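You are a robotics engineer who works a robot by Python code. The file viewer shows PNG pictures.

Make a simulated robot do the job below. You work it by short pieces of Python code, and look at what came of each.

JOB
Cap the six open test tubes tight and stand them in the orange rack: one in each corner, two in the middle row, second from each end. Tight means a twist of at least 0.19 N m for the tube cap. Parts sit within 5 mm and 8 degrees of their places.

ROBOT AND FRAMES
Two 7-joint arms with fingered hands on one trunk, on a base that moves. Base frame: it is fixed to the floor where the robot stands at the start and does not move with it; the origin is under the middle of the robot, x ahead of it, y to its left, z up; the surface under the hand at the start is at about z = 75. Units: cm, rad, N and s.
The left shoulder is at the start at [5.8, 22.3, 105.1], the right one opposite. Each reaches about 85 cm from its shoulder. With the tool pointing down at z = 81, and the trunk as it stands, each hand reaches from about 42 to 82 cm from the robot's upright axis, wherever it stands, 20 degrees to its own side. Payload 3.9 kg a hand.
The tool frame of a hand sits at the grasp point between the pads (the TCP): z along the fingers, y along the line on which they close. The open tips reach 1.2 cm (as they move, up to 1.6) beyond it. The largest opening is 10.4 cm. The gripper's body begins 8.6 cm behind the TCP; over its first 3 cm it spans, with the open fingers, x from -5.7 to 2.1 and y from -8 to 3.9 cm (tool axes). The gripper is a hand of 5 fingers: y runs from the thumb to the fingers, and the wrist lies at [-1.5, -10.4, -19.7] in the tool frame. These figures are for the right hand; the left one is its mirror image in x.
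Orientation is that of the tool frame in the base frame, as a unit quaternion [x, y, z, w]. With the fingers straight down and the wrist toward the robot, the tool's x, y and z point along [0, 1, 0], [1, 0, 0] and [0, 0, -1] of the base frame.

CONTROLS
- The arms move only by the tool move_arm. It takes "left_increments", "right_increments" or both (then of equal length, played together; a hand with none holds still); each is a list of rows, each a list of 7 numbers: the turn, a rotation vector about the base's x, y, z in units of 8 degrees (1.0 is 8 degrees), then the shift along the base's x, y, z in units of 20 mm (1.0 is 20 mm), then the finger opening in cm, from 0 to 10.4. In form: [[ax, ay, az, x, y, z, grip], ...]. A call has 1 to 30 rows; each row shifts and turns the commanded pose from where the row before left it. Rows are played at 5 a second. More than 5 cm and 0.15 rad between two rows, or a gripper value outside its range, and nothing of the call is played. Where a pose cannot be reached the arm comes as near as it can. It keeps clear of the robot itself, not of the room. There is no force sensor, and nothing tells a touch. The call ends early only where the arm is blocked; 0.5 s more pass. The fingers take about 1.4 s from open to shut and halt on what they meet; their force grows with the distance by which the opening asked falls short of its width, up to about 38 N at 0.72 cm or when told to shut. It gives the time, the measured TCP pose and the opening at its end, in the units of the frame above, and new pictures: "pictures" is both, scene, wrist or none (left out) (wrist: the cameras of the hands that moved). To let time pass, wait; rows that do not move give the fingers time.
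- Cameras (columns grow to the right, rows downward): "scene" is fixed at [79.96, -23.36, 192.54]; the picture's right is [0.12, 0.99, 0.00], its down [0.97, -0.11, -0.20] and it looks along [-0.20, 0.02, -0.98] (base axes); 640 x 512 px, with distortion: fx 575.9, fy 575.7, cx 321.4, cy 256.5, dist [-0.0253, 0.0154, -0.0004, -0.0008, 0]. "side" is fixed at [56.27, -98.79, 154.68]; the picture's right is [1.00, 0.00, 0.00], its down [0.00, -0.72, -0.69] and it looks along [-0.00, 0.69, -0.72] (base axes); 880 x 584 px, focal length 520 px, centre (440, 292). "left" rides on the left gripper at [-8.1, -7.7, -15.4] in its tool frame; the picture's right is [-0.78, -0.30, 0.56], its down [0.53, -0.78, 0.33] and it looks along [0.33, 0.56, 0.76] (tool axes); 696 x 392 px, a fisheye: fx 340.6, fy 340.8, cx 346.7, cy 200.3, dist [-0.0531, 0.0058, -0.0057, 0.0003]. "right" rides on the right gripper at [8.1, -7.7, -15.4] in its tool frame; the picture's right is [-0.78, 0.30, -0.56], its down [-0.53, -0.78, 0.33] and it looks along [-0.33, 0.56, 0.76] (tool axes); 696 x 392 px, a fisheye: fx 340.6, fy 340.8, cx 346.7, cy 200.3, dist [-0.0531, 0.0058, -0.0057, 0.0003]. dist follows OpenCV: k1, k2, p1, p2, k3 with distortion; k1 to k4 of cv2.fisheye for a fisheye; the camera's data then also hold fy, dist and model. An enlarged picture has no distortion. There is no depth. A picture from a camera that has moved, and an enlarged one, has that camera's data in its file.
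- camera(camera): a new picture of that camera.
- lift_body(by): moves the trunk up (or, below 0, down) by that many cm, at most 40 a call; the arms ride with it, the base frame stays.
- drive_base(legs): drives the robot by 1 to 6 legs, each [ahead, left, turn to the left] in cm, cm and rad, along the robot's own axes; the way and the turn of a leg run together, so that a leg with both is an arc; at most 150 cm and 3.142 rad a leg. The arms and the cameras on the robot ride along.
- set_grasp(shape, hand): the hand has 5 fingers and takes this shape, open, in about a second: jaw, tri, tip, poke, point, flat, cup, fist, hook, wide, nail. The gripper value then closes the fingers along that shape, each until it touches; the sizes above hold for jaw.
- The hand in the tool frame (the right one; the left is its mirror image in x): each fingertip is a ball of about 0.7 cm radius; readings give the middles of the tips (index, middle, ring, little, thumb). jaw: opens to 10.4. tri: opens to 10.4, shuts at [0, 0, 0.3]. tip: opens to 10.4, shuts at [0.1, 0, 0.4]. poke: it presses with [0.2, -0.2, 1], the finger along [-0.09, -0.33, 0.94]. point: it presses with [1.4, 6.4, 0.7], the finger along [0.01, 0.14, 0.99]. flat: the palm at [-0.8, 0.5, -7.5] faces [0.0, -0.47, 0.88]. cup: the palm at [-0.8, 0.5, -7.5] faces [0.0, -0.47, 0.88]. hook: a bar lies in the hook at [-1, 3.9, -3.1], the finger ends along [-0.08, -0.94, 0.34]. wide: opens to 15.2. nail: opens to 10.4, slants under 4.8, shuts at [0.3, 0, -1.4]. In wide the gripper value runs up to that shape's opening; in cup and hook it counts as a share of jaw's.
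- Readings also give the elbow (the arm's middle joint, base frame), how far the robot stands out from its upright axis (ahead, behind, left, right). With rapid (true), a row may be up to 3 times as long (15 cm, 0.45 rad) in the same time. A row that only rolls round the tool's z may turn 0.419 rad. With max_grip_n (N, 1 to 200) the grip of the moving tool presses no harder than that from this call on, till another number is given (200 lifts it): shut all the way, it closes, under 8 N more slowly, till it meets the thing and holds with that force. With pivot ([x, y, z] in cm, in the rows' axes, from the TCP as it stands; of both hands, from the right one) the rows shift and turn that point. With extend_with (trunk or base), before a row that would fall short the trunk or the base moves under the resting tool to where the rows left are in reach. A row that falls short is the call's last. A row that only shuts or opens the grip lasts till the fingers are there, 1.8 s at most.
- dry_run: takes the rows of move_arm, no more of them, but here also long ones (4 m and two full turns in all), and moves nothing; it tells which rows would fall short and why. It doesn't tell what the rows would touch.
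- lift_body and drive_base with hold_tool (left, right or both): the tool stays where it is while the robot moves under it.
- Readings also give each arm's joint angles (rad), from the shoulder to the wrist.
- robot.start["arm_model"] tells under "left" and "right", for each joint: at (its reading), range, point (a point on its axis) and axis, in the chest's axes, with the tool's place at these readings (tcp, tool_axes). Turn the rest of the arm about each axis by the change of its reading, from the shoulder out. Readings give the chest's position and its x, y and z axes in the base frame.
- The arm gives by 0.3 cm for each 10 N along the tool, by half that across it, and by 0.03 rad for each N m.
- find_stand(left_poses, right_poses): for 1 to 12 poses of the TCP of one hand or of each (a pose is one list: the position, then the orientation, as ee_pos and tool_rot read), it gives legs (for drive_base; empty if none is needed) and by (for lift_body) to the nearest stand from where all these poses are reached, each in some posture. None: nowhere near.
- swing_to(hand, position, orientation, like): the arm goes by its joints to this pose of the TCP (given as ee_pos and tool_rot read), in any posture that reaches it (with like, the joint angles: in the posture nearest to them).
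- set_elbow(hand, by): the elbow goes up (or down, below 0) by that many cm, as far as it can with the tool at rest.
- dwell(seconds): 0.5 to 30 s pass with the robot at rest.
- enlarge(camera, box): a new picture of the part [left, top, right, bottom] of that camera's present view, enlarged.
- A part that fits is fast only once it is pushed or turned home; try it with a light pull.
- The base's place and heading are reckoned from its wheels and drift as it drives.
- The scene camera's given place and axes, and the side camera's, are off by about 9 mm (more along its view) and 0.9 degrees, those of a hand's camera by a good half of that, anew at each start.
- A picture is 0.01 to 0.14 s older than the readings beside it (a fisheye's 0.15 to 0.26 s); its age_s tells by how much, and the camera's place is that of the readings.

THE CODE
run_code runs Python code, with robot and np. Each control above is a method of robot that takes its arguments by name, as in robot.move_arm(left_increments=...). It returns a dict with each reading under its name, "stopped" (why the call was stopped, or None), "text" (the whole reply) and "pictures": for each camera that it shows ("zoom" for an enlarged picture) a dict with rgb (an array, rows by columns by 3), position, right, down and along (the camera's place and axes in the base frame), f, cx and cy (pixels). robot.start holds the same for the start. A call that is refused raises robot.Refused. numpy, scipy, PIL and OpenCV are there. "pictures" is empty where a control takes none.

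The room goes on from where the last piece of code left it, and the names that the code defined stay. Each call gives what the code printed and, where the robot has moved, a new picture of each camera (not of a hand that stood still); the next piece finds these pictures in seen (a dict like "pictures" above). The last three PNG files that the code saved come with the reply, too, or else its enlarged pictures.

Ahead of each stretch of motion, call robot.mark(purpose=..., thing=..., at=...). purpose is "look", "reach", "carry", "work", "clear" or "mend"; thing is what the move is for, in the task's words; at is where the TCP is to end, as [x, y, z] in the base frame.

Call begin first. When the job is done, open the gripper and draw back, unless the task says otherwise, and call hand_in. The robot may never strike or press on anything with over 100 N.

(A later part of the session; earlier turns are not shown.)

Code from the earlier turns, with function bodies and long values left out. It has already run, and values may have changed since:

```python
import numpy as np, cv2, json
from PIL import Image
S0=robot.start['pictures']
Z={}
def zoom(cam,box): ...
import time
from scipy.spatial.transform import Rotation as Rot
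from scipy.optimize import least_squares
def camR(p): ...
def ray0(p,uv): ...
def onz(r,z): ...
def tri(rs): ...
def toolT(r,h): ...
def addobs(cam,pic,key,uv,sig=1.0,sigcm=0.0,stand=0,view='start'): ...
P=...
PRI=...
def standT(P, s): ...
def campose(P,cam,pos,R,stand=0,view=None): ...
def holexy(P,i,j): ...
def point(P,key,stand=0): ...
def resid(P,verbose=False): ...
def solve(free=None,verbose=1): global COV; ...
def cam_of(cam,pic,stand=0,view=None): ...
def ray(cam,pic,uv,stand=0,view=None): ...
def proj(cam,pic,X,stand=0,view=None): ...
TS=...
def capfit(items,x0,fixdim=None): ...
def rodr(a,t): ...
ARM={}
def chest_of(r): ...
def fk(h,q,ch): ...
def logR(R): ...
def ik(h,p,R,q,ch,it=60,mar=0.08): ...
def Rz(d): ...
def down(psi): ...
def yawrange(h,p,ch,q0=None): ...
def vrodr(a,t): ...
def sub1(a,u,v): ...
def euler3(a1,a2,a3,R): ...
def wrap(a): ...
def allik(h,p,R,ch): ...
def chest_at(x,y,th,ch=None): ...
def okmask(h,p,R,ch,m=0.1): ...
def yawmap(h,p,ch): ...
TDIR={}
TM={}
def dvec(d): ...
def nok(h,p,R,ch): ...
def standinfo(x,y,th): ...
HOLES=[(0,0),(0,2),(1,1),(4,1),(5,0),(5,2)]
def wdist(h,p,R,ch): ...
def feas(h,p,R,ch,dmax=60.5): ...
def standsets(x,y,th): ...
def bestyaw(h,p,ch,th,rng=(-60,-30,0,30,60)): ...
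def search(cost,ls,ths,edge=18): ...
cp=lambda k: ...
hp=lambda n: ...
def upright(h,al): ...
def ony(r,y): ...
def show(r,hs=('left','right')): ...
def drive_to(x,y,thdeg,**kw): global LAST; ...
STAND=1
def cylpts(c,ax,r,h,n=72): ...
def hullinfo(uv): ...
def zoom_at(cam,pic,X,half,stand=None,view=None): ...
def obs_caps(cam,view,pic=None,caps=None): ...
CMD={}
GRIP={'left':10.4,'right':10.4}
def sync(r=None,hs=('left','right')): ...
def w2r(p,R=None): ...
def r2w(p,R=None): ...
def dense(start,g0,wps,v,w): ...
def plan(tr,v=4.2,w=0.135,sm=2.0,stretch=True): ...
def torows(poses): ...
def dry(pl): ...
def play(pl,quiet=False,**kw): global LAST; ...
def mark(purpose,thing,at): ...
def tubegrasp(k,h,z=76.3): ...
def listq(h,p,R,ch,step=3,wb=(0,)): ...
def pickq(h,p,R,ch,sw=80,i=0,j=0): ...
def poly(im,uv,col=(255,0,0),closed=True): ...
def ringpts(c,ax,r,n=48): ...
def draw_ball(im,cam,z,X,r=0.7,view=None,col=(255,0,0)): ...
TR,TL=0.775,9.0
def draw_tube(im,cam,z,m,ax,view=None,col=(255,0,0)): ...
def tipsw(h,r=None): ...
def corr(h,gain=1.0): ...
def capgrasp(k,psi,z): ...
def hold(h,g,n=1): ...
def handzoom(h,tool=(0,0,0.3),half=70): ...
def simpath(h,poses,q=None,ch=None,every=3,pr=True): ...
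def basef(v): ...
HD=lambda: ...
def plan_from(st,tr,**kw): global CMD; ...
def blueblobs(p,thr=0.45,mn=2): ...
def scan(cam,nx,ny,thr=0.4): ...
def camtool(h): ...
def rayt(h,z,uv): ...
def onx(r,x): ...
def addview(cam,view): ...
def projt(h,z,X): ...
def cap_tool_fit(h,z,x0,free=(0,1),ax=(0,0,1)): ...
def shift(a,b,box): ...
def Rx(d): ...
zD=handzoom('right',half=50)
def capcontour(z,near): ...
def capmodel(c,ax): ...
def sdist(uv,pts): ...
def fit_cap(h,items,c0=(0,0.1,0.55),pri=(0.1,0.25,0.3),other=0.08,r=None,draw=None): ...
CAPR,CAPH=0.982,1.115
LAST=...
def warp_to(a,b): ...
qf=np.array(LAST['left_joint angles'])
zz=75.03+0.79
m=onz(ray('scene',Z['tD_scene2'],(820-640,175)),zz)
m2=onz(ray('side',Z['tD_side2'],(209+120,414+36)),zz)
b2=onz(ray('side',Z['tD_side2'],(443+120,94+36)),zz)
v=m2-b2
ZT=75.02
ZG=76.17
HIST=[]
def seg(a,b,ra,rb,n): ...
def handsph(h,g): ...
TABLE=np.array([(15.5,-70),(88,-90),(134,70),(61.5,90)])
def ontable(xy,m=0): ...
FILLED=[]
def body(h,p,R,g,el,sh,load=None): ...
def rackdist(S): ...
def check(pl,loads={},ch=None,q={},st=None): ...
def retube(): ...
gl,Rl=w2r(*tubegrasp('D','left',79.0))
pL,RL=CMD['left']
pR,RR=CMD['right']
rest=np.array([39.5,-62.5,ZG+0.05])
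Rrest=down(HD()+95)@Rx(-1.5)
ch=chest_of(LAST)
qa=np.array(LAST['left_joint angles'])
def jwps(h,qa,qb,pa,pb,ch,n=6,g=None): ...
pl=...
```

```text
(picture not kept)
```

```python
def go(pl,purpose,thing,at,loads={},**kw):
    d=dry(pl)
    if 'fall short' in d['text']: raise RuntimeError('dry run failed')
    mark(purpose,thing,at); return play(pl,**kw)
def dry(pl):
    n=len(next(iter(pl.values())))-1; idx=sorted(set(int(round(i)) for i in np.linspace(0,n,min(n,30)+1)))
    r=robot.dry_run(**{h+'_increments':torows([ps[i] for i in idx]) for h,ps in pl.items()}); print('rows',n,'|',' / '.join(l for l in r['text'].split('\n') if 'fingertips at' not in l)[:700]); return r
qb=pickq('left',gl+[0,0,4],Rl,ch,75); w=jwps('left',qa,qb,pL,gl+[0,0,4],ch,g=(0,3.4))
pl=plan({'right':[(pR+[-9,-5,-3],None,None),(rest+[0,0,4],Rrest,None),(rest,Rrest,None,2.5)],'left':[(pL,None,None,1)]+w[:-1]+[(gl+[0,0,4],Rl,3.4),(gl,Rl,3.2)]},stretch=False)
r=go(pl,'mend','test tube',gl); show(r)
zH=handzoom('right',half=50); c,a,ims=fit_cap('right',[('right',zH)])
zl=handzoom('left',(-1,0,3),75); im=zl['rgb'].copy(); draw_tube(im,'left',zl,TM['D'],dvec(TDIR['D']))
Image.fromarray(np.hstack([warp_to(zD,zH)[:,140:600],im])).save('a.png')
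```

```text
rows 17 | every row is in reach
right t=38.7 pos [ 39.48 -62.51  76.27] err [-0.02 -0.01  0.05] rot err [ 0.002 -0.002  0.001] grip 1.53
left t=38.7 pos [ 63.14 -54.6   78.99] err [-0.039 -0.072 -0.01 ] rot err [ 0.004  0.    -0.003] grip 3.26
t 38.7 stopped None base [14.01, -24.14, -0.391]
left [63.14, -54.6, 78.99] [0.891, 0.454, 0.001, -0.002] grip 3.26 q [1.944, 0.031, -2.033, 1.461, 1.133, -0.955, 1.456] el [57.58, -19.36, 110.78] 
   tips [[-0.89, 2.3, 0.41], [0.85, 2.28, 0.41], [2.55, -0.66, -5.47], [3.53, -0.8, -6.16], [0.09, -2.4, 0.25]]
right [39.48, -62.51, 76.27] [0.15, 0.989, 0.014, 0.003] grip 1.53 q [1.192, 1.283, -1.225, 1.972, 1.97, -1.127, -1.164] el [8.26, -79.66, 99.56] 
   tips [[0.93, 1.5, 0.39], [-0.75, 1.51, 0.41], [-2.49, -0.47, -6.38], [-3.61, -0.67, -6.92], [0.06, -1.29, 0.32]]
cap centre [-0.011  0.125  0.617] +- [0.015 0.015 0.03 ] tilt deg (x,y) [ 1.6 -0. ] +- [1.  1.6] shifts [ 0. -0.] cost 1.7
at 39 s; pictures: scene, right, left, side, a.png
```

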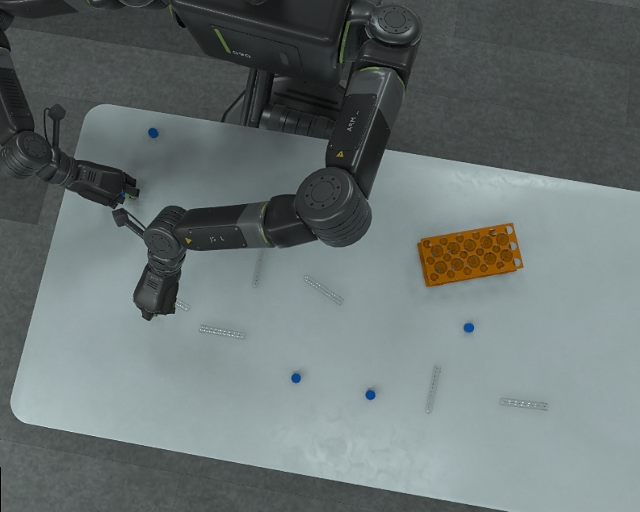

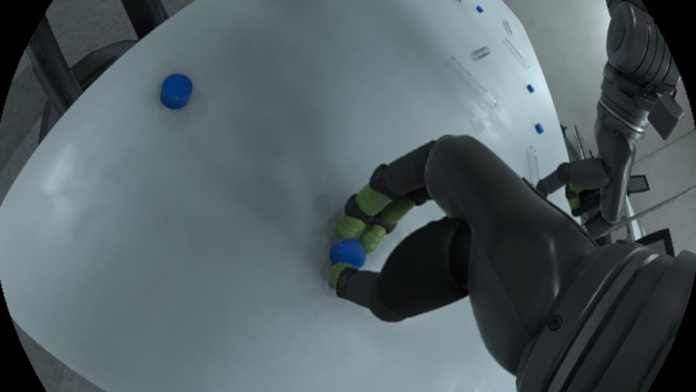

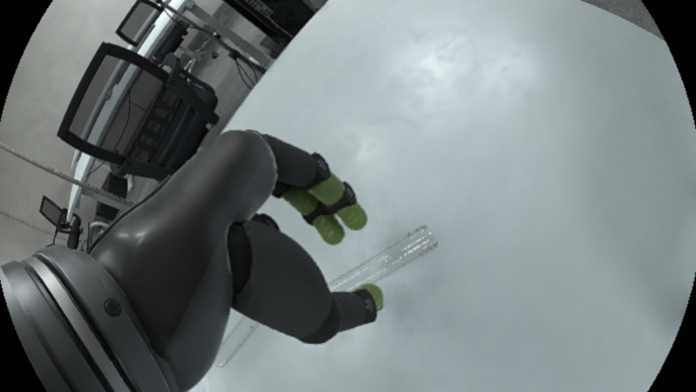

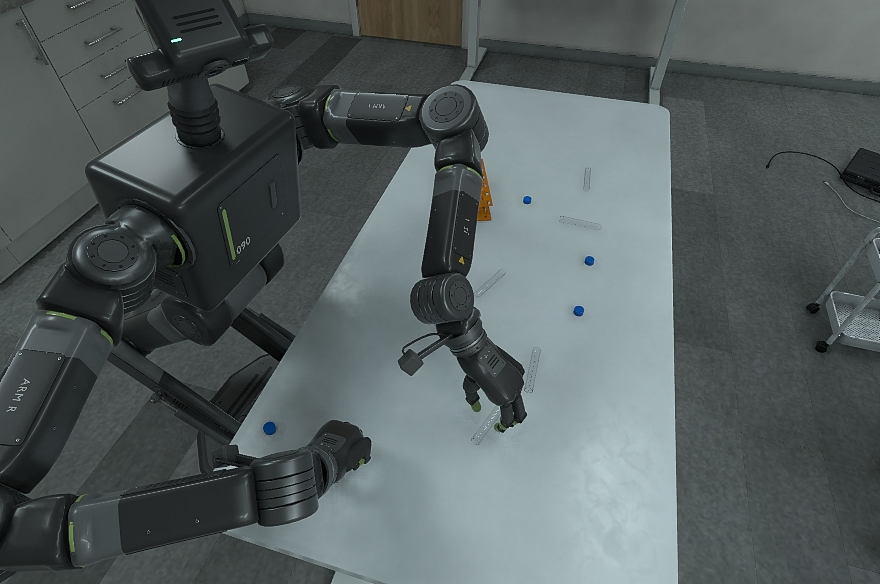

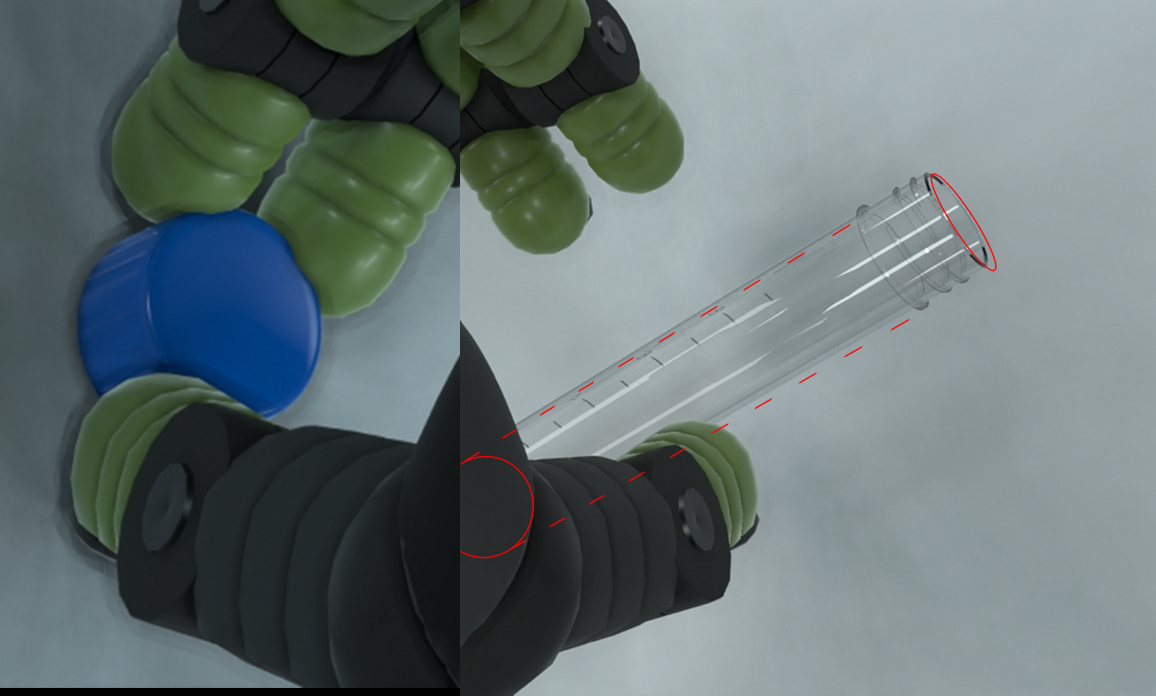

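```python
p,R=CMD['left']; R2=R@Rx(-1.5); q=p+R@[0,0.2,0]; q[2]=ZG-0.13
pl=plan({'left':[(q,R2,2.6)]},v=1.2); pl['left']+=[(q,R2,0.0)]*2
mark('mend','test tube',q); r=play(pl,max_grip_n=8); show(r,['left'])
def keep(name):
    global HIST
    HIST.append((name,LAST,{c:robot.camera(camera=c)['pictures'][c] for c in('left','right')}))
def tubezoom(h): return zoom(h,[300,170,460,330] if h=='left' else [236,170,396,330])
zT0=tubezoom('left')
p_,R_=r2w(*toolT(LAST,'left')); zs=zoom_at('side',S0['side'],p_,28)
Image.fromarray(np.hstack([zT0['rgb'][:584],zs['rgb']])).save('a.png')
```

```text
left t=41.2 pos [ 63.26 -54.63  76.21] err [-0.081  0.015  0.17 ] rot err [ 0.001  0.005 -0.003] grip 0.83
t 41.2 stopped None base [14.01, -24.14, -0.391]
left [63.26, -54.63, 76.21] [0.891, 0.454, 0.004, 0.01] grip 0.83 q [1.888, 0.03, -2.058, 1.456, 1.035, -0.93, 1.517] el [57.8, -19.41, 108.7] 
   tips [[-0.92, 0.96, 0.44], [0.9, 1.13, 0.33], [2.52, -0.74, -5.87], [3.63, -0.76, -6.57], [0.05, -1.48, 0.31]]
at 41 s; pictures: scene, left, side, a.png
```

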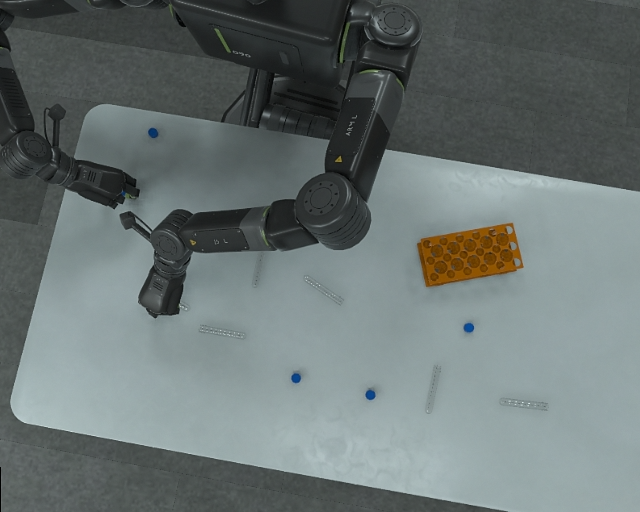

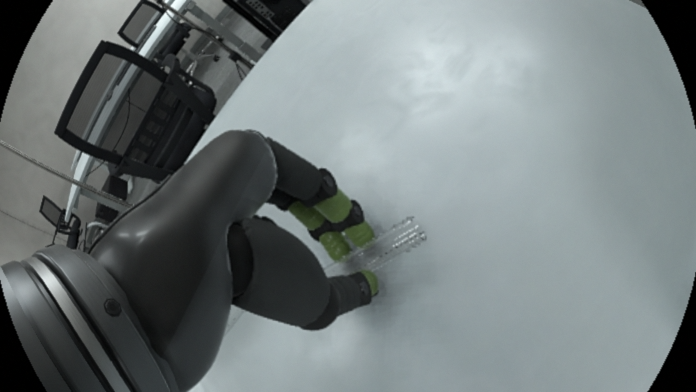

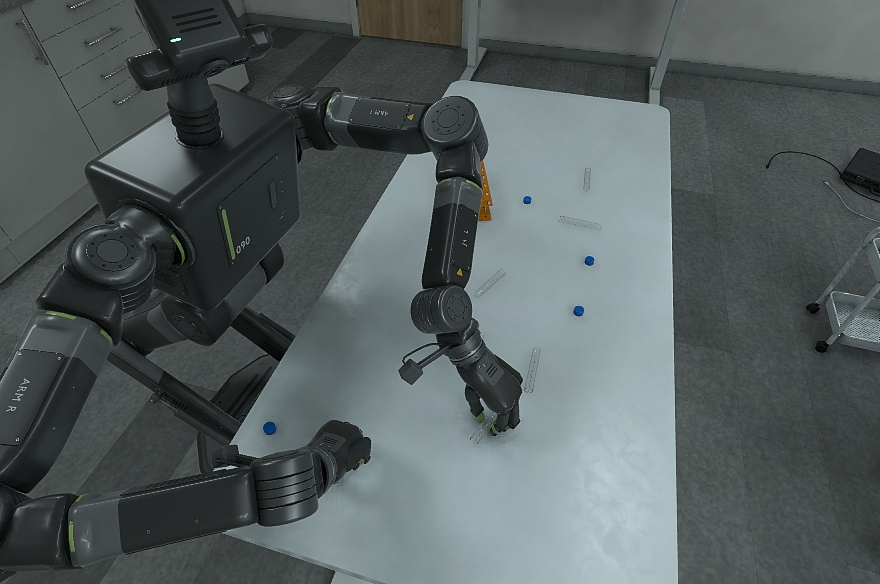

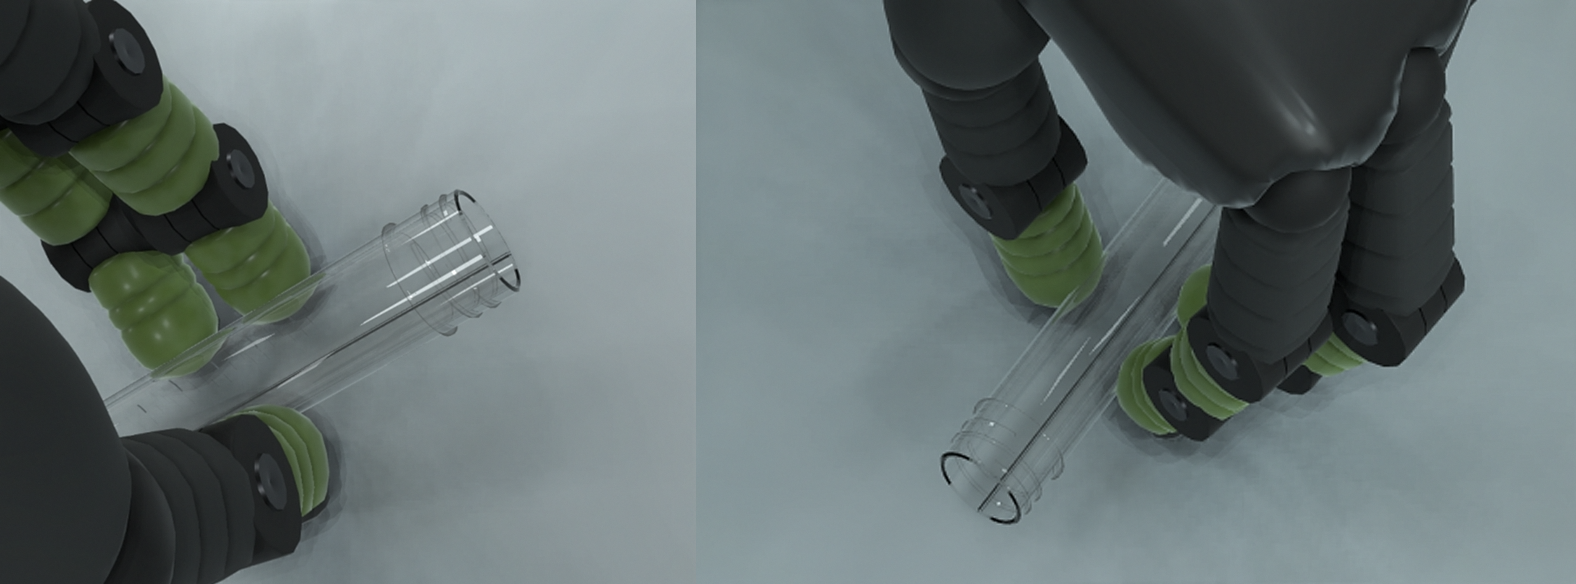

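```python
ch=chest_of(LAST); qa=np.array(LAST['left_joint angles']); pL,RL=CMD['left']
def bestq(h,p,R,ch,qref,wts=(1,1,1,1,1,1,1)):
    Q,mar,el=allik(h,p,R,ch); d=(((Q-qref)*wts)**2).sum(-1)+1e3*(mar<0.15); return Q[np.unravel_index(d.argmin(),d.shape)]
for pos in([52,-5,87],[53,-9,87]):
  W=basef(pos)
  for al in(-80,-92,-104,-118):
    Ru=upright('left',HD()+al); up=pL+[0,0,3]; qb=bestq('left',W,Ru,ch,qa,(2,2,2,1,1,1,1))
    w=jwps('left',bestq('left',up,RL,ch,qa),qb,up,W,ch); print(pos,al,qb.round(2),'min z %.1f'%min(x[0][2] for x in w))
    for nm,wp in(('fk',w[:-1]),('direct',[])):
        pl=plan({'left':[(up,None,None,1.5)]+wp+[(W,Ru,None)]}); L=simpath('left',pl['left'],pr=False); print('   ',nm,len(L),L[-1][0].round(2),L[-1][1].round(0),'maxdq %.2f'%max(l[3] for l in L[1:]))
  print(yawmap('right',W+[0,0,4.7],ch))
```

```text
[52, -5, 87] -80 [ 1.76  0.51 -2.27  1.95  2.32  0.97  0.81] min z 76.3
    fk 20 [ 0.5   0.38 -0.67  1.95  0.37 -0.38  1.73] [43. -1. 76.] maxdq 0.19
    direct 17 [ 0.79  0.59 -1.06  1.95 -0.37 -0.38  2.74] [50.  3. 82.] maxdq 0.15
[52, -5, 87] -92 [ 1.7   0.59 -2.17  1.83  1.95  0.68  1.08] min z 76.5
    fk 18 [ 0.79  0.59 -0.96  1.83  0.91 -0.14  1.49] [50.  3. 83.] maxdq 0.21
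    direct 17 [ 0.89  0.64 -1.09  1.83  0.23 -0.08  2.25] [52.  3. 85.] maxdq 0.14
[52, -5, 87] -104 [ 1.63  0.62 -2.04  1.68  1.32  0.52  1.64] min z 77.3
    fk 17 [ 0.88  0.57 -0.97  1.68  2.18 -0.33  0.29] [52.  2. 84.] maxdq 0.34
    direct 17 [ 1.47  0.67 -1.82  1.68  1.09  0.39  1.76] [59.  1. 97.] maxdq 0.13
[52, -5, 87] -118 [ 1.73  0.49 -2.2   1.44  0.92  0.77  2.14] min z 78.4
    fk 17 [ 0.98  0.5  -0.97  1.44  2.41 -0.69  0.08] [54. -2. 85.] maxdq 0.49
    direct 17 [ 1.01  0.52 -1.02  1.44  2.48 -0.67  0.04] [54. -1. 86.] maxdq 0.25
['|...223|444567|788877|65431.|...223', '|..1223|444567|783388|77542.|..1223']
[53, -9, 87] -80 [ 1.74  0.39 -2.23  1.87  2.41  0.98  0.79] min z 76.4
    fk 20 [ 0.54  0.25 -0.7   1.87  0.29 -0.4   1.73] [43. -5. 75.] maxdq 0.18
    direct 17 [ 0.84  0.48 -1.1   1.87 -0.38 -0.42  2.72] [51. -1. 82.] maxdq 0.14
[53, -9, 87] -92 [ 1.69  0.48 -2.14  1.76  2.05  0.68  1.03] min z 76.6
    fk 18 [ 0.8   0.45 -0.95  1.76  0.79 -0.19  1.56] [50. -1. 81.] maxdq 0.20
    direct 17 [ 0.91  0.51 -1.11  1.76  0.19 -0.13  2.26] [53. -1. 84.] maxdq 0.14
[53, -9, 87] -104 [ 1.62  0.5  -2.03  1.6   1.42  0.51  1.58] min z 77.3
    fk 17 [ 0.93  0.47 -1.02  1.6   2.09 -0.29  0.36] [53. -2. 84.] maxdq 0.31
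    direct 17 [ 1.39  0.56 -1.69  1.6   1.05  0.3   1.76] [59. -2. 95.] maxdq 0.12
[53, -9, 87] -118 [ 1.71  0.39 -2.17  1.36  0.97  0.74  2.13] min z 78.3
    fk 17 [ 1.    0.39 -0.99  1.36  2.35 -0.67  0.1 ] [54. -5. 85.] maxdq 0.46
    direct 17 [ 1.03  0.4  -1.02  1.36  2.41 -0.65  0.07] [54. -5. 85.] maxdq 0.24
['|...223|344567|788877|65421.|...223', '|..1223|344567|77.587|76531.|..1223']
at 41 s; pictures: none, as the robot has not moved
```

```python
from scipy.optimize import minimize
def optvia(h,pre,end,post=[],elz=95,handz=2.5,ch=None,q=None,st=None,x0=None,maxfev=260,extra=None):
    """one via pose between pre[-1] (or the start) and end=(p,R,g)"""
    ch=chest_of(LAST) if ch is None else ch; s0=CMD[h] if st is None else st
    pa=s0[0] if not pre else pre[-1][0]; Ra=s0[1] if(not pre or pre[-1][1] is None) else pre[-1][1]; sh=ch[0]+ch[1]@ARM[h]['pt'][1]; A=ARM[h]
    pm=(pa+end[0])/2; Rm=Rot.from_rotvec(Rot.from_matrix(end[1]@Ra.T).as_rotvec()/2).as_matrix()@Ra
    ga=GRIP[h] if(not pre or pre[-1][2] is None) else pre[-1][2]; gm=None if end[2] is None else (ga+end[2])/2
    def wps(x): return pre+[(pm+x[:3]*10,Rot.from_rotvec(x[3:]).as_matrix()@Rm,gm),end]+post
    def cost(x):
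        ps=plan_from({h:s0},{h:wps(x)})[h]; L=simpath(h,ps,q,ch,pr=False); Q=np.array([l[0] for l in L]); c=0.6*(x[:3]**2).sum()+1.0*(x[3:]**2).sum()
        c+=10*max(0,0.3-np.minimum(Q-A['lo'],A['hi']-Q)[2:].min())+20*max(0,np.abs(np.diff(Q,axis=0)).max()-0.17)+30*max(l[2] for l in L)
        c+=0.15*max(0,elz-min(l[1][2] for l in L[2:]))
        for i in range(4,len(ps)-(4 if post else 0),2):
            b,a=body(h,*ps[i],L[i][1],sh); c+=0.5*max(0,handz-(b[:,2]-b[:,3]-ZT).min())+0.3*max(0,5-rackdist(np.vstack([b,a])))
        if extra: c+=extra(ps,L)
        return c
    x0=np.zeros(6) if x0 is None else x0
    r=minimize(cost,x0,method='Nelder-Mead',options=dict(maxfev=maxfev,initial_simplex=np.vstack([x0,x0+np.diag([.3,.3,.3,.2,.2,.2])]),xatol=0.02,fatol=0.01))
    print(h,'via',r.x.round(2),'cost %.2f'%r.fun); return wps(r.x)
W=basef([52,-5,87]); t0=time.time()
for al in(-100,-108):
    Ru=upright('left',HD()+al); wl=optvia('left',[(pL+[0,0,2.5],None,None,2)],(W,Ru,None),elz=98); pl=plan({'left':wl}); _=check(pl)
print(time.time()-t0)
```

```text
left via [ 0.12  0.01  0.03 -0.02  0.15 -0.03] cost 0.05
left: arm-table 6.0 hand-table -0.1 rack 10.4(row 16) joint margin 0.42(j2) maxdq 0.17 ikerr 0.000 end q [ 1.51  0.67 -1.88  1.73  1.44  0.41  1.44] elbow [59.  1. 98.]
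left-right clearance [ 6.9  7.1  7.7  9.1 11.5 14.5 17.3 18.4 18.5 18.6 18.6 18.5 18.4 18.4 18.3 18.3 18.3]
left via [-0.03 -0.02  0.   -0.02  0.    0.09] cost 0.02
left: arm-table 6.0 hand-table -0.1 rack 11.5(row 16) joint margin 0.42(j2) maxdq 0.17 ikerr 0.000 end q [ 1.55  0.63 -1.92  1.61  0.98  0.48  1.93] elbow [60. -0. 99.]
left-right clearance [ 6.9  7.1  7.7  9.  11.2 13.9 16.5 17.5 17.4 17.3 17.4 17.5 17.7 17.9 18.2 18.4 18.4]
20.214889764785767
at 41 s; pictures: none, as the robot has not moved
```

```python
r=go(pl,'carry','test tube',W); show(r,['left'])
zT1=tubezoom('left'); p_,R_=r2w(*toolT(LAST,'left'))
zs=zoom_at('side',S0['side'],p_,34); zc=zoom_at('scene',S0['scene'],p_,30)
print('mouth shift',shift(zT0,zT1,(370,180,530,345)))
Image.fromarray(np.hstack([zT1['rgb'][:584],zs['rgb'][:,140:740],cv2.copyMakeBorder(zc['rgb'][:,100:540],0,72,0,0,cv2.BORDER_CONSTANT)])).save('a.png')
```

```text
rows 16 | every row is in reach
left t=45.0 pos [ 60.18 -48.69  86.8 ] err [ 0.    -0.109 -0.2  ] rot err [-0.    -0.    -0.002] grip 0.75
t 45.0 stopped None base [14.01, -24.14, -0.389]
left [60.18, -48.69, 86.8] [0.642, 0.296, -0.642, 0.296] grip 0.75 q [1.559, 0.625, -1.946, 1.611, 1.007, 0.501, 1.908] el [59.59, -0.38, 99.25] 
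   tips [[-0.86, 0.97, 0.48], [0.83, 1.17, 0.37], [2.47, -0.34, -6.55], [3.74, -0.55, -7.06], [0.05, -1.48, 0.31]]
mouth shift (array([-22.3,  25. ]), 0.253)
at 45 s; pictures: scene, left, side, a.png
```

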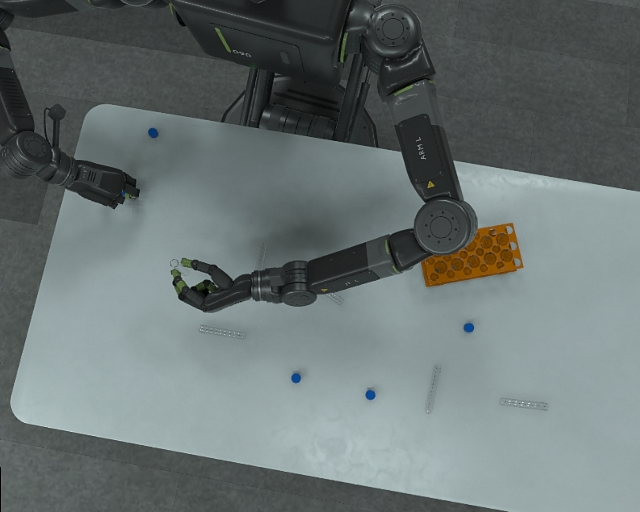

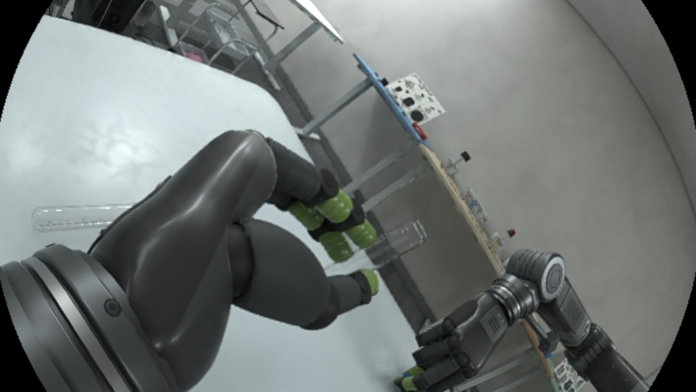

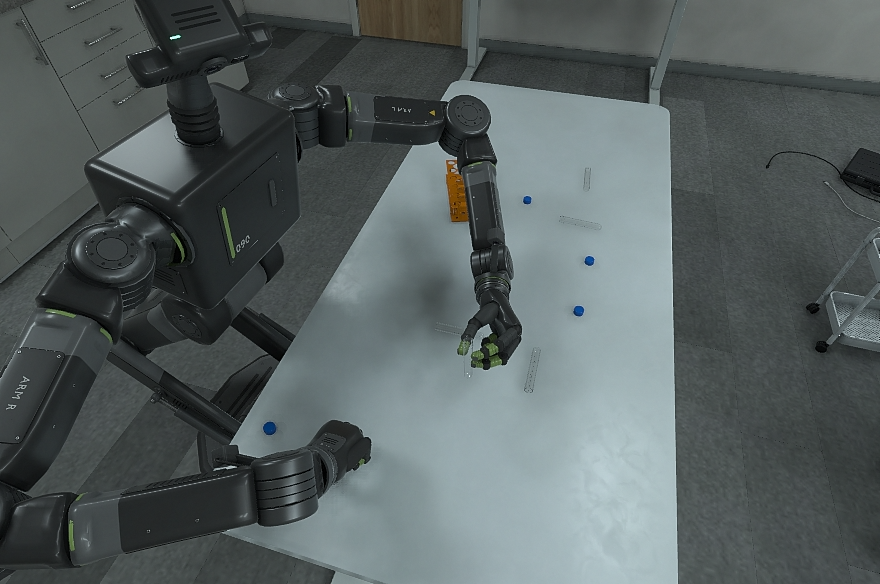

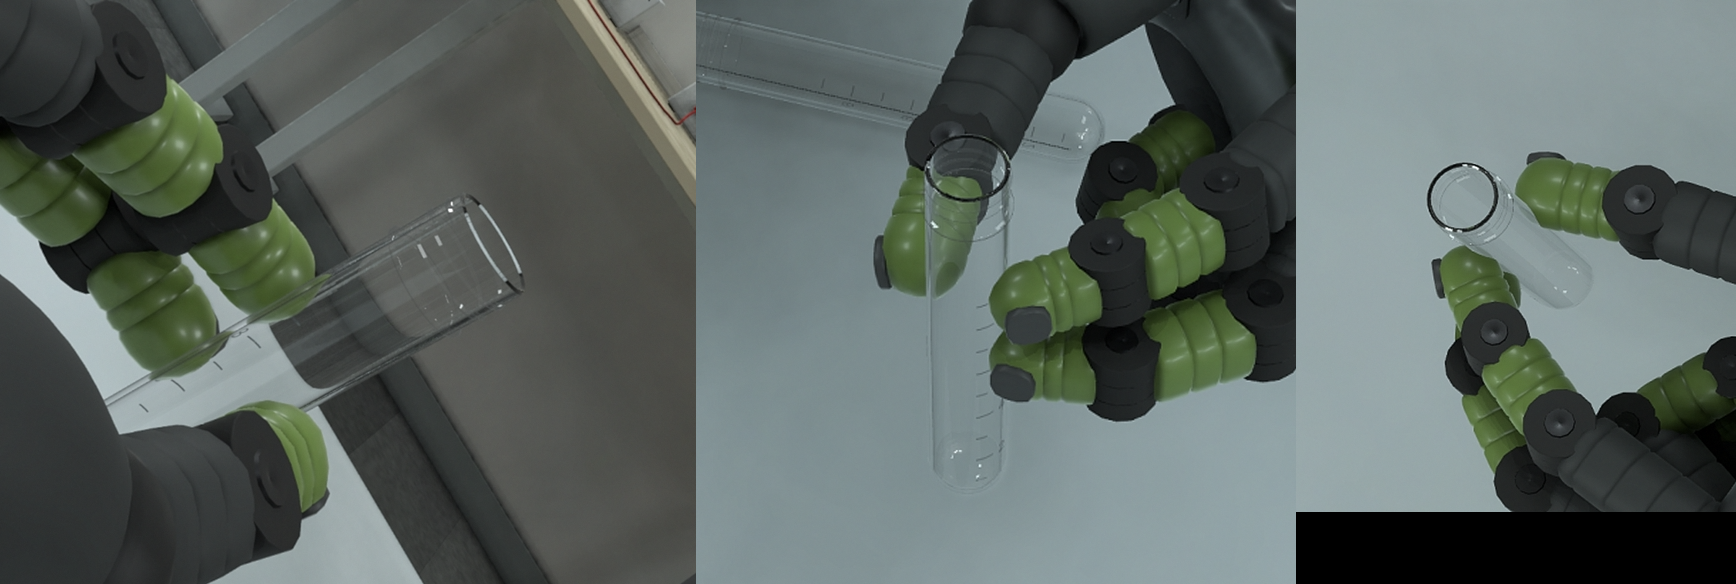

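```python
M,e=tri([ray('side',zs,(411,167)),ray('scene',zc,(266,197))]); B,e2=tri([ray('side',zs,(412,461)),ray('scene',zc,(367,277))])
ax=(M-B)/np.linalg.norm(M-B); print('mouth',M,e,'bottom',B,e2,'len',np.linalg.norm(M-B),'tilt deg',np.degrees(ax[:2]))
print('tool: mouth',(M-p_)@R_,'at grip',(M-ax*4.1-p_)@R_,'left cam predicted',proj('left',zT1,M,STAND),'seen (494,244)')
# right arm: screwing range from the actual posture
def screw_poses(c_w,axw,R0,ct,a0,a1,pitch=0.0,g=0.0,step=22):
    """cap centre c_w fixed, hand turned about axw from angle a0 to a1 (deg, ccw +); ct = cap centre in tool"""
    n=max(2,int(np.ceil(abs(a1-a0)/step))); out=[]
    for s in np.linspace(0,1,n+1):
        R=rodr(axw,np.radians(a0+(a1-a0)*s))@R0; out.append((c_w+axw*pitch*(a1-a0)*s/360-R@ct,R,g))
    return out
Mr=w2r(M); pR,RR=CMD['right']; ct=np.array([-0.02,0.13,0.62])
for y0 in(105,120,135):
    hov=Mr+[0,0,0.56+1.0]; R0=down(HD()+y0)
    pl=plan({'right':[(pR+[0,0,3],None,None,2),(hov+[-6,-5,3]-R0@ct,R0,None),(hov-R0@ct,R0,None,2.5)]},v=3.5)
    L=simpath('right',pl['right'],pr=False); sp=screw_poses(Mr,np.array([0,0,1.]),down(HD()),ct,y0,-105,step=7.5)
    L2=simpath('right',sp,L[-1][0],pr=False); print(y0,L[-1][0].round(2),'err %.3f'%L[-1][2])
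    for i in range(0,len(sp),4): print('   ',round(y0+(-105-y0)*i/(len(sp)-1)),L2[i][0].round(2),L2[i][1].round(0),'%.3f %.2f'%L2[i][2:4])
```

```text
mouth [ 59.685 -48.828  90.935] [0.0057815623053403395, 0.005781562305328925] bottom [ 60.018 -48.84   81.705] [0.020910807421543443, 0.020910807421543626] len 9.235993890932756 tilt deg [-2.065  0.07 ]
tool: mouth [-4.135 -0.452  0.613] at grip [-0.037 -0.336  0.521] left cam predicted [[491.503 247.093]] seen (494,244)
105 [ 1.66  0.48 -1.2   1.4   1.96 -1.49 -0.89] err 0.000
    105 [ 1.64  0.49 -1.21  1.41  1.94 -1.47 -0.9 ] [ 33. -71. 103.] 0.000 0.03
    75 [ 1.66  0.63 -1.27  1.68  1.71 -1.21 -0.28] [ 30. -74. 103.] 0.000 0.17
    45 [ 1.73  0.66 -1.36  1.88  1.35 -1.18  0.46] [ 29. -75. 105.] 0.000 0.19
    15 [ 1.78  0.57 -1.42  1.97  1.09 -1.44  1.13] [ 31. -73. 107.] 0.000 0.15
    -15 [ 1.81  0.41 -1.46  1.91  1.04 -1.77  1.65] [ 35. -70. 108.] 0.000 0.12
    -45 [ 1.93  0.25 -1.6   1.72  1.22 -1.95  2.14] [ 38. -65. 111.] 0.000 0.13
    -75 [ 2.08  0.1  -1.82  1.46  1.59 -1.95  2.55] [ 39. -60. 116.] 0.000 0.09
    -105 [ 2.15 -0.04 -2.03  1.18  1.98 -1.95  2.86] [ 40. -56. 117.] 0.000 0.10
120 [ 1.68  0.4  -1.2   1.26  2.02 -1.65 -1.15] err 0.000
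    120 [ 1.65  0.41 -1.21  1.27  2.01 -1.63 -1.17] [ 35. -69. 103.] 0.000 0.03
    90 [ 1.65  0.57 -1.24  1.55  1.85 -1.32 -0.61] [ 31. -73. 103.] 0.000 0.15
    60 [ 1.7   0.66 -1.32  1.79  1.54 -1.15  0.08] [ 29. -75. 105.] 0.000 0.19
    30 [ 1.76  0.63 -1.4   1.94  1.2  -1.28  0.82] [ 30. -74. 106.] 0.000 0.17
    0 [ 1.81  0.5  -1.45  1.95  1.05 -1.6   1.41] [ 33. -72. 107.] 0.000 0.13
    -30 [ 1.82  0.33 -1.47  1.83  1.07 -1.92  1.88] [ 37. -67. 108.] 0.000 0.11
    -60 [ 2.02  0.17 -1.71  1.6   1.41 -1.96  2.37] [ 39. -63. 114.] 0.000 0.11
    -90 [ 2.12  0.03 -1.92  1.32  1.78 -1.96  2.72] [ 40. -58. 117.] 0.000 0.09
135 [ 1.7   0.31 -1.21  1.12  2.05 -1.81 -1.4 ] err 0.000
    135 [ 1.67  0.31 -1.22  1.13  2.03 -1.79 -1.42] [ 37. -67. 104.] 0.000 0.03
    105 [ 1.64  0.49 -1.22  1.41  1.95 -1.46 -0.9 ] [ 33. -71. 103.] 0.000 0.13
    75 [ 1.67  0.63 -1.28  1.68  1.72 -1.2  -0.28] [ 30. -74. 104.] 0.000 0.17
    45 [ 1.74  0.66 -1.37  1.88  1.36 -1.17  0.46] [ 29. -75. 105.] 0.000 0.19
    15 [ 1.79  0.58 -1.43  1.97  1.1  -1.43  1.13] [ 31. -73. 107.] 0.000 0.15
    -15 [ 1.83  0.42 -1.47  1.91  1.05 -1.76  1.66] [ 35. -70. 108.] 0.000 0.12
    -45 [ 1.92  0.25 -1.59  1.72  1.22 -1.96  2.14] [ 38. -65. 111.] 0.000 0.12
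    -75 [ 2.08  0.1  -1.82  1.46  1.59 -1.95  2.55] [ 39. -60. 116.] 0.000 0.09
    -105 [ 2.15 -0.04 -2.03  1.18  1.98 -1.95  2.86] [ 40. -56. 117.] 0.000 0.10
at 45 s; pictures: none, as the robot has not moved
```

```python
def align(a,b):
    v=np.cross(a,b); s=np.linalg.norm(v); return np.eye(3) if s<1e-9 else rodr(v/s,np.arctan2(s,a@b))
def capR(psi,axw,at):
    R=down(psi); return align(R@at,axw)@R
AXW=standT(P,STAND)[0].T@ax; at=np.array([np.radians(1.8),np.radians(-1.0),-1]); at/=np.linalg.norm(at)
R0=capR(HD()+120,AXW,at); hov=Mr+AXW*(CAPH/2+1.5)-R0@ct
pl=plan({'right':[(pR+[0,0,3],None,None,2),(hov+[-6,-4,1.5],R0,None),(hov,R0,None,2.5)]},v=3.5)
_=check(pl,loads={'left':((-4.1,-.4,.6),(5,-.3,.5))})
r=go(pl,'carry','cap',hov); show(r,['right'])
def pair_pics(ch_,th_,X):
    zr=zoom_at(ch_,robot.camera(camera=ch_)['pictures'][ch_],X,52); zl=zoom_at(th_,robot.camera(camera=th_)['pictures'][th_],X,52)
    return zr,zl
zr,zl=pair_pics('right','left',M+[0,0,0.8]); zc=zoom_at('scene',S0['scene'],M,24); zs=zoom_at('side',S0['side'],M,24)
c,a,ims=fit_cap('right',[('right',zr)])
ims=[]
for cam,z in(('right',zr),('left',zl)):
    im=z['rgb'].copy(); draw_tube(im,cam,z,M,ax); p_,R_=r2w(*toolT(LAST,'right')); poly(im,proj(cam,z,ringpts(p_+R_@(c-a*CAPH/2),R_@a,CAPR),STAND),(255,255,0)); ims.append(im)
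Image.fromarray(np.hstack(ims)).save('a.png'); Image.fromarray(np.hstack([zc['rgb'][56:456,120:520],zs['rgb'][92:492,240:640]])).save('b.png')
```

```text
right: arm-table 16.1 hand-table 0.1 rack 45.7(row 14) joint margin 0.34(j6) maxdq 0.10 ikerr 0.000 end q [ 1.69  0.4  -1.2   1.27  2.01 -1.65 -1.14] elbow [ 35. -69. 104.]
left-right clearance [18.1 18.1 18.1 17.6 15.9 13.3 11.   9.2  7.5  6.6  5.4  3.5  1.4  0.6  0.8]
rows 14 | every row is in reach
right t=48.3 pos [ 59.4  -49.07  93.62] err [ 0.043 -0.093  0.006] rot err [0.001 0.002 0.002] grip 1.69
t 48.3 stopped None base [14.01, -24.14, -0.391]
right [59.4, -49.07, 93.62] [-0.068, 0.998, -0.011, 0.002] grip 1.69 q [1.705, 0.401, -1.222, 1.274, 2.026, -1.644, -1.141] el [34.84, -69.34, 105.17] 
   tips [[0.79, 1.45, 0.39], [-0.79, 1.6, 0.33], [-2.49, -0.47, -6.38], [-3.61, -0.67, -6.92], [0.12, -1.42, 0.22]]
cap centre [-0.003  0.053  0.544] +- [0.02  0.021 0.042] tilt deg (x,y) [ 2.1 -0.1] +- [1.6 2.2] shifts [-0.  0.] cost 3.8
at 48 s; pictures: scene, right, side, a.png, b.png
```

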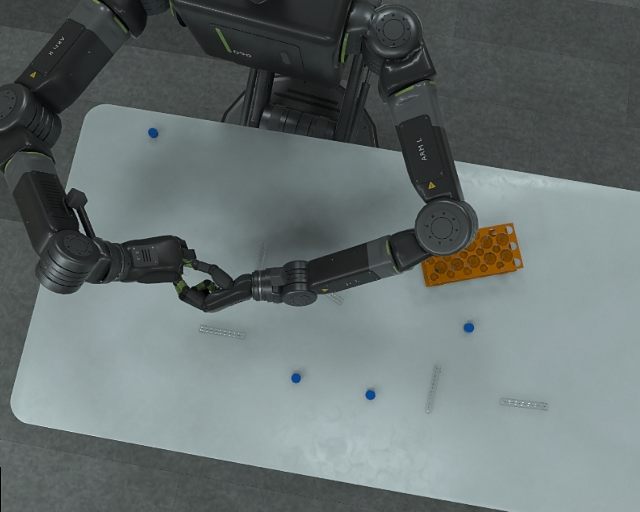

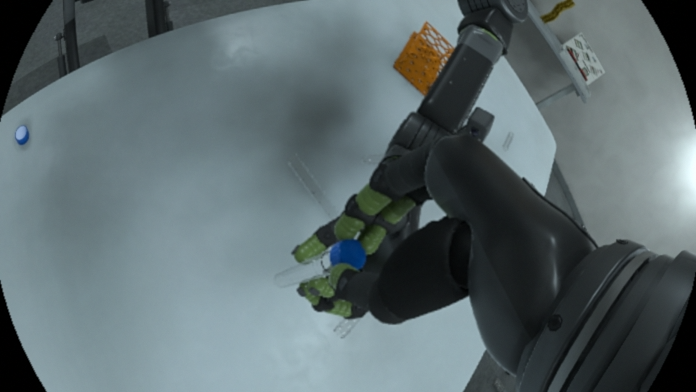

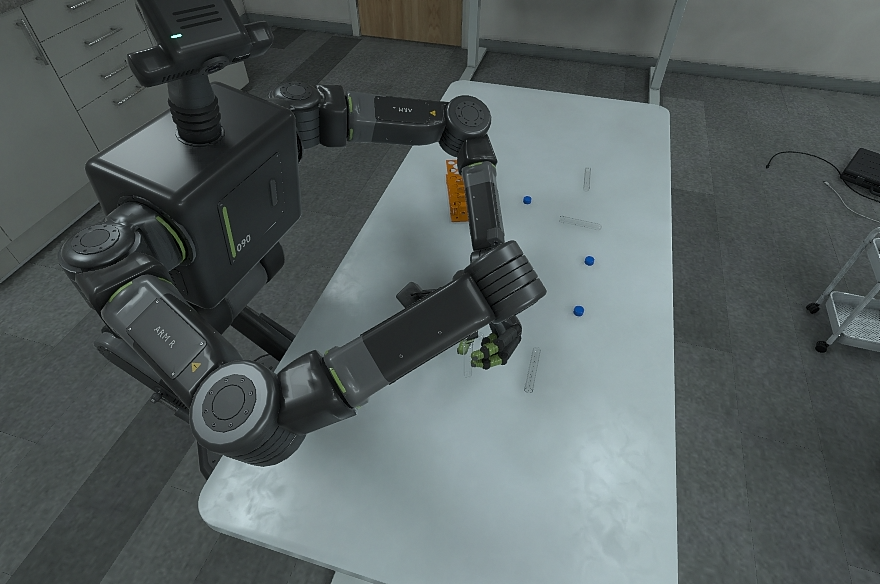

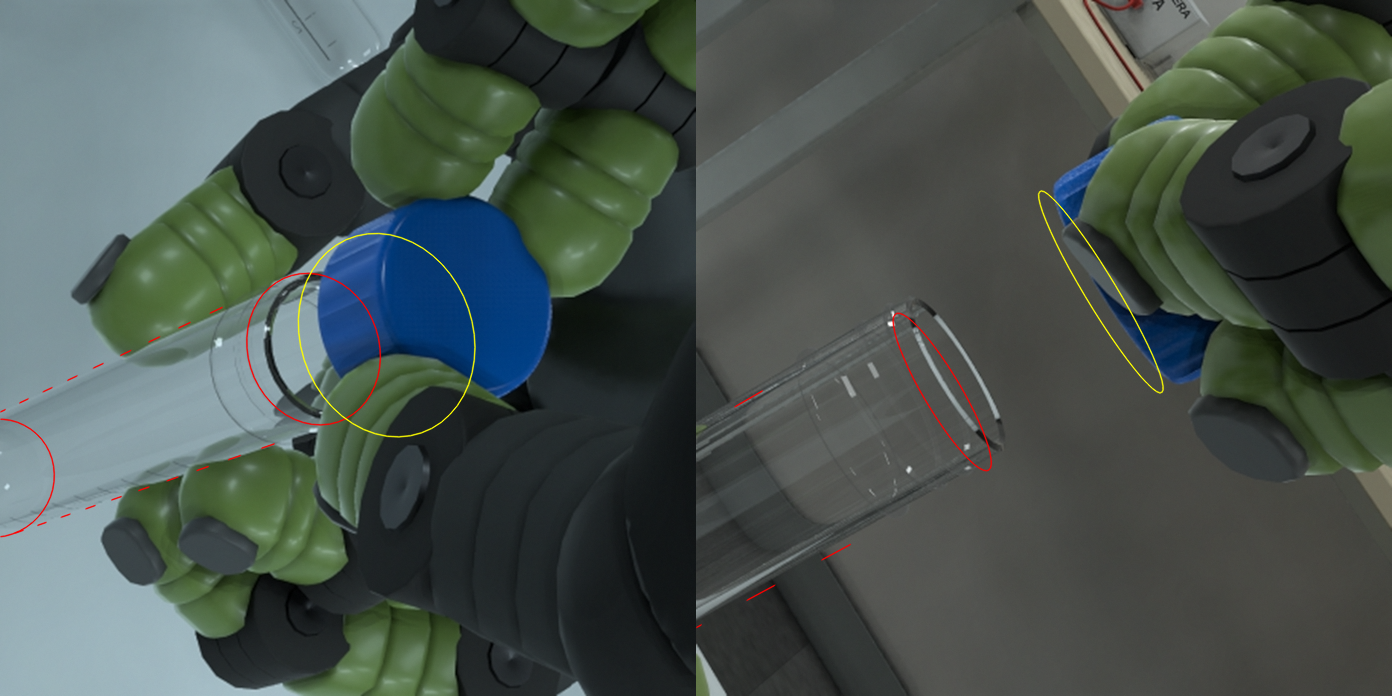

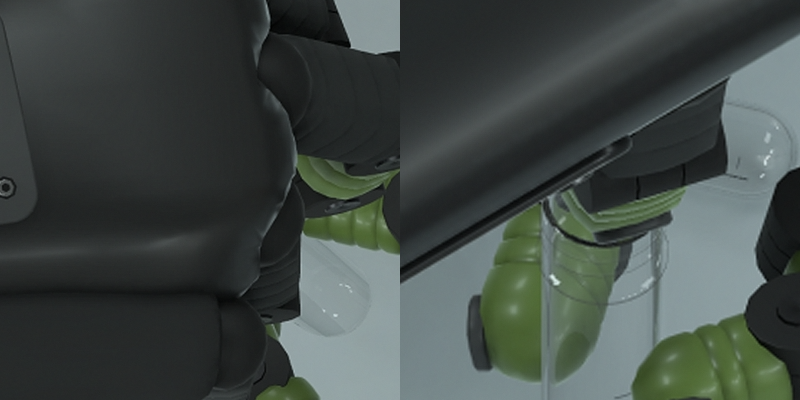

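```python
from scipy.ndimage import map_coordinates, gaussian_filter
def capcontour(z,near,rad=230):
    im=z['rgb'].astype(float); b=(im[...,2]-im[...,0])/np.maximum(im[...,2],1)
    m=((b>0.45)&(im[...,2]>35)&(im[...,2]>im[...,1]+8)).astype(np.uint8); m=cv2.morphologyEx(m,cv2.MORPH_CLOSE,np.ones((3,3)))
    n,lab,st,ce=cv2.connectedComponentsWithStats(m); ok=[i for i in range(1,n) if st[i,4]>100 and np.linalg.norm(ce[i]-near)<rad]
    if not ok: return None
    c=np.vstack([max(cv2.findContours((lab==i).astype(np.uint8),cv2.RETR_EXTERNAL,cv2.CHAIN_APPROX_NONE)[0],key=len)[:,0] for i in ok])
    occ=(((im[...,1]>im[...,2]+10)&(im[...,1]>im[...,0]+6))|(im.max(-1)<36)).astype(np.uint8); occ=cv2.dilate(occ,np.ones((11,11)))
    c=c[::3]; return c.astype(float),occ[c[:,1],c[:,0]]==0
def cap_shift(cam,z,C,A,rad=150):
    uv=proj(cam,z,capmodel(C,A),STAND); pts,fr=capcontour(z,uv.mean(0),rad)
    def f(s):
        d=sdist(uv+s,pts)+0.5; return np.where(fr,np.where(d<-6,-6+(d+6)*0.02,d),np.maximum(d,0))
    best=None
    for s0 in[(0,0),(15,0),(-15,0),(0,15),(0,-15)]:
        r=least_squares(f,np.array(s0,float),loss='cauchy',f_scale=2.0)
        c=np.sum(np.maximum(sdist(uv+r.x,pts)-1.5,0))-3*np.sum(fr&(np.abs(sdist(uv+r.x,pts)+.5)<1.5))
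        if best is None or c<best[0]: best=(c,r.x)
    return best[1]
def ring_shift(cam,z,M,A,rng=32,mask_col=True):
    g=gaussian_filter(z['rgb'].astype(float).mean(-1),1.0); gy,gx=np.gradient(g); im=z['rgb'].astype(float)
    bad=((im[...,2]-im[...,0]>0.4*im[...,2])&(im[...,2]>35)).astype(np.uint8); bad=cv2.dilate(bad,np.ones((9,9)))>0; gx[bad]=0; gy[bad]=0
    U=[];N=[]
    for r in(TR-0.01,TR-0.07):
        u=proj(cam,z,ringpts(M,A,r,90),STAND); t=np.roll(u,-1,0)-np.roll(u,1,0); n=np.c_[t[:,1],-t[:,0]]; U.append(u); N.append(n/np.linalg.norm(n,axis=1)[:,None])
    U=np.vstack(U);N=np.vstack(N)
    def sc(s):
        q=(U+s)[:,::-1].T; return np.sqrt(np.abs(map_coordinates(gx,q,order=1)*N[:,0]+map_coordinates(gy,q,order=1)*N[:,1])).mean()
    S=[(sc(np.array([a,b])),a,b) for a in range(-rng,rng+1,1) for b in range(-rng,rng+1,1)]; v,a,b=max(S)
    S=[(sc(np.array([x,y])),x,y) for x in np.arange(a-1,a+1.1,.25) for y in np.arange(b-1,b+1.1,.25)]; v,a,b=max(S)
    return np.array([a,b])
def jac(cam,z,X): return np.array([(proj(cam,z,X+0.05*e,STAND)[0]-proj(cam,z,X-0.05*e,STAND)[0])/0.1 for e in np.eye(3)]).T
def relfit(views,M,A,C,CA,man={},save='a.png'):
    """views [(cam,pic)]; returns rim centre minus mouth centre (world)"""
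    rim=C-CA*CAPH/2; Js=[];bs=[];ims=[]
    for cam,z in views:
        sc_=man.get((cam,'cap')); sc_=cap_shift(cam,z,C,CA) if sc_ is None else np.array(sc_,float)
        sm=man.get((cam,'ring')); sm=ring_shift(cam,z,M,A) if sm is None else np.array(sm,float)
        J=jac(cam,z,rim); Jm=jac(cam,z,M); Js.append(J); bs.append(sc_-J@np.linalg.pinv(Jm)@sm); print(cam,'cap shift',sc_.round(1),'ring shift',sm.round(1))
        im=z['rgb'].copy(); poly(im,proj(cam,z,ringpts(M,A,TR+0.02),STAND)+sm); poly(im,proj(cam,z,ringpts(rim,CA,CAPR),STAND)+sc_,(255,255,0))
        u=np.clip(proj(cam,z,(M+rim)/2,STAND)[0].astype(int),230,[im.shape[1]-230,im.shape[0]-230]); ims.append(im[u[1]-230:u[1]+230,u[0]-230:u[0]+230])
    J=np.vstack(Js);b=np.concatenate(bs); d=np.linalg.lstsq(np.vstack([J/1.5,np.eye(3)/0.25]),np.r_[b/1.5,0,0,0],rcond=None)[0]
    D=rim-M+d; print('correction',d,'resid px',(J@d-b).round(1),'| rim - mouth',D,'gap %.2f'%(D@A),'lateral',D-(D@A)*A)
    Image.fromarray(np.hstack(ims)).save(save); return D
p_,R_=r2w(*toolT(LAST,'right')); D=relfit([('right',zr),('left',zl)],M,ax,p_+R_@c,R_@a)
print(zr['position'],seen['right']['position'],LAST['pictures'].keys())
```

```text
right cap shift [ 18.6 -14.5] ring shift [18.  -1.8]
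left cap shift [ 12.9 -10.3] ring shift [ 13.  -15.2]
correction [-0.029  0.108 -0.021] resid px [2.  2.1 0.8 2.4] | rim - mouth [-0.045 -0.066  1.562] gap 1.56 lateral [ 0.011 -0.068  0.   ]
[ 52.33 -57.33 109.32] [ 52.33 -57.33 109.32] dict_keys([])
at 48 s; pictures: a.png
```

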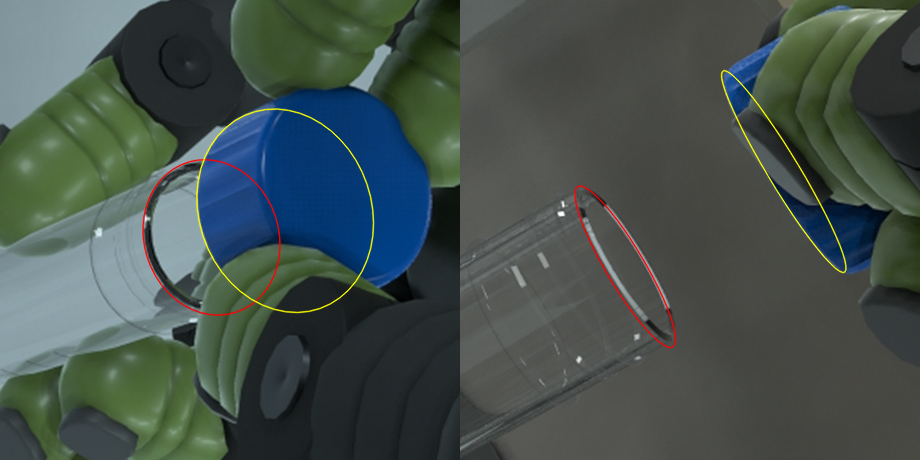

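```python
for h in('left','right'):
    for nm,rd,pic in(('start',robot.start,S0[h]),('now',LAST,zr if h=='right' else zl)):
        p,R=toolT(rd,h); print(h,nm,R.T@(pic['position']-p),(R.T@camR(pic))[:,2],(R.T@camR(pic))[:,0])
print(LAST['right_ee_pos'],LAST['left_ee_pos'],CMD['right'][0],CMD['left'][0],LAST['chest position'])
print(robot.camera(camera='left')['text'])
Image.fromarray(np.zeros((8,8,3),np.uint8)).save('n.png')
```

```text
left start [ -8.046  -7.714 -15.531] [0.332 0.557 0.762] [-0.777 -0.297  0.556]
left now [ -8.304  -7.743 -15.436] [0.334 0.555 0.762] [-0.776 -0.297  0.556]
right start [  8.184  -7.67  -15.407] [-0.335  0.555  0.762] [-0.775  0.297 -0.558]
right now [  8.086  -7.572 -15.556] [-0.333  0.557  0.761] [-0.776  0.296 -0.557]
[59.4, -49.07, 93.62] [60.25, -48.46, 86.87] [ 59.357 -48.977  93.614] [ 60.18  -48.581  87.   ] [16.05, -25.36, 105.78]
taken
at 48 s; pictures: n.png
```

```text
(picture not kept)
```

```python
def camtool(h):
    s=1 if h=='right' else -1
    al=np.array([-0.3335*s,0.556,0.7615]); al/=np.linalg.norm(al); rt=np.array([-0.776,0.297*s,-0.557*s]); rt-=(rt@al)*al; rt/=np.linalg.norm(rt)
    return campose(P,h,np.array([8.12*s,-7.68,-15.44]),np.c_[rt,np.cross(al,rt),al],0,None)
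def sidezoom(h): return zoom(h,[365,170,475,280] if h=='left' else [221,170,331,280])
zs0=sidezoom('left')
p,R=CMD['right']; lat=D-(D@ax)*ax
pl=plan({'right':[(p-lat-AXW*1.0,R,None,1.5),(p-lat-AXW*(1.56+0.5),R,None,2.5)]},sm=1.5)
mark('work','cap',pl['right'][-1][0]); r=play(pl)
zs1=sidezoom('left'); zr=handzoom('right',(0,0,1.5),52)
Image.fromarray(np.hstack([zs0['rgb'][100:600],zs1['rgb'][100:600],zr['rgb'][100:600,50:600]])).save('a.png')
```

```text
right t=50.1 pos [ 59.42 -48.96  91.79] err [-0.    -0.048  0.236] rot err [0.005 0.    0.   ] grip 1.70
at 50 s; pictures: scene, right, side, a.png
```

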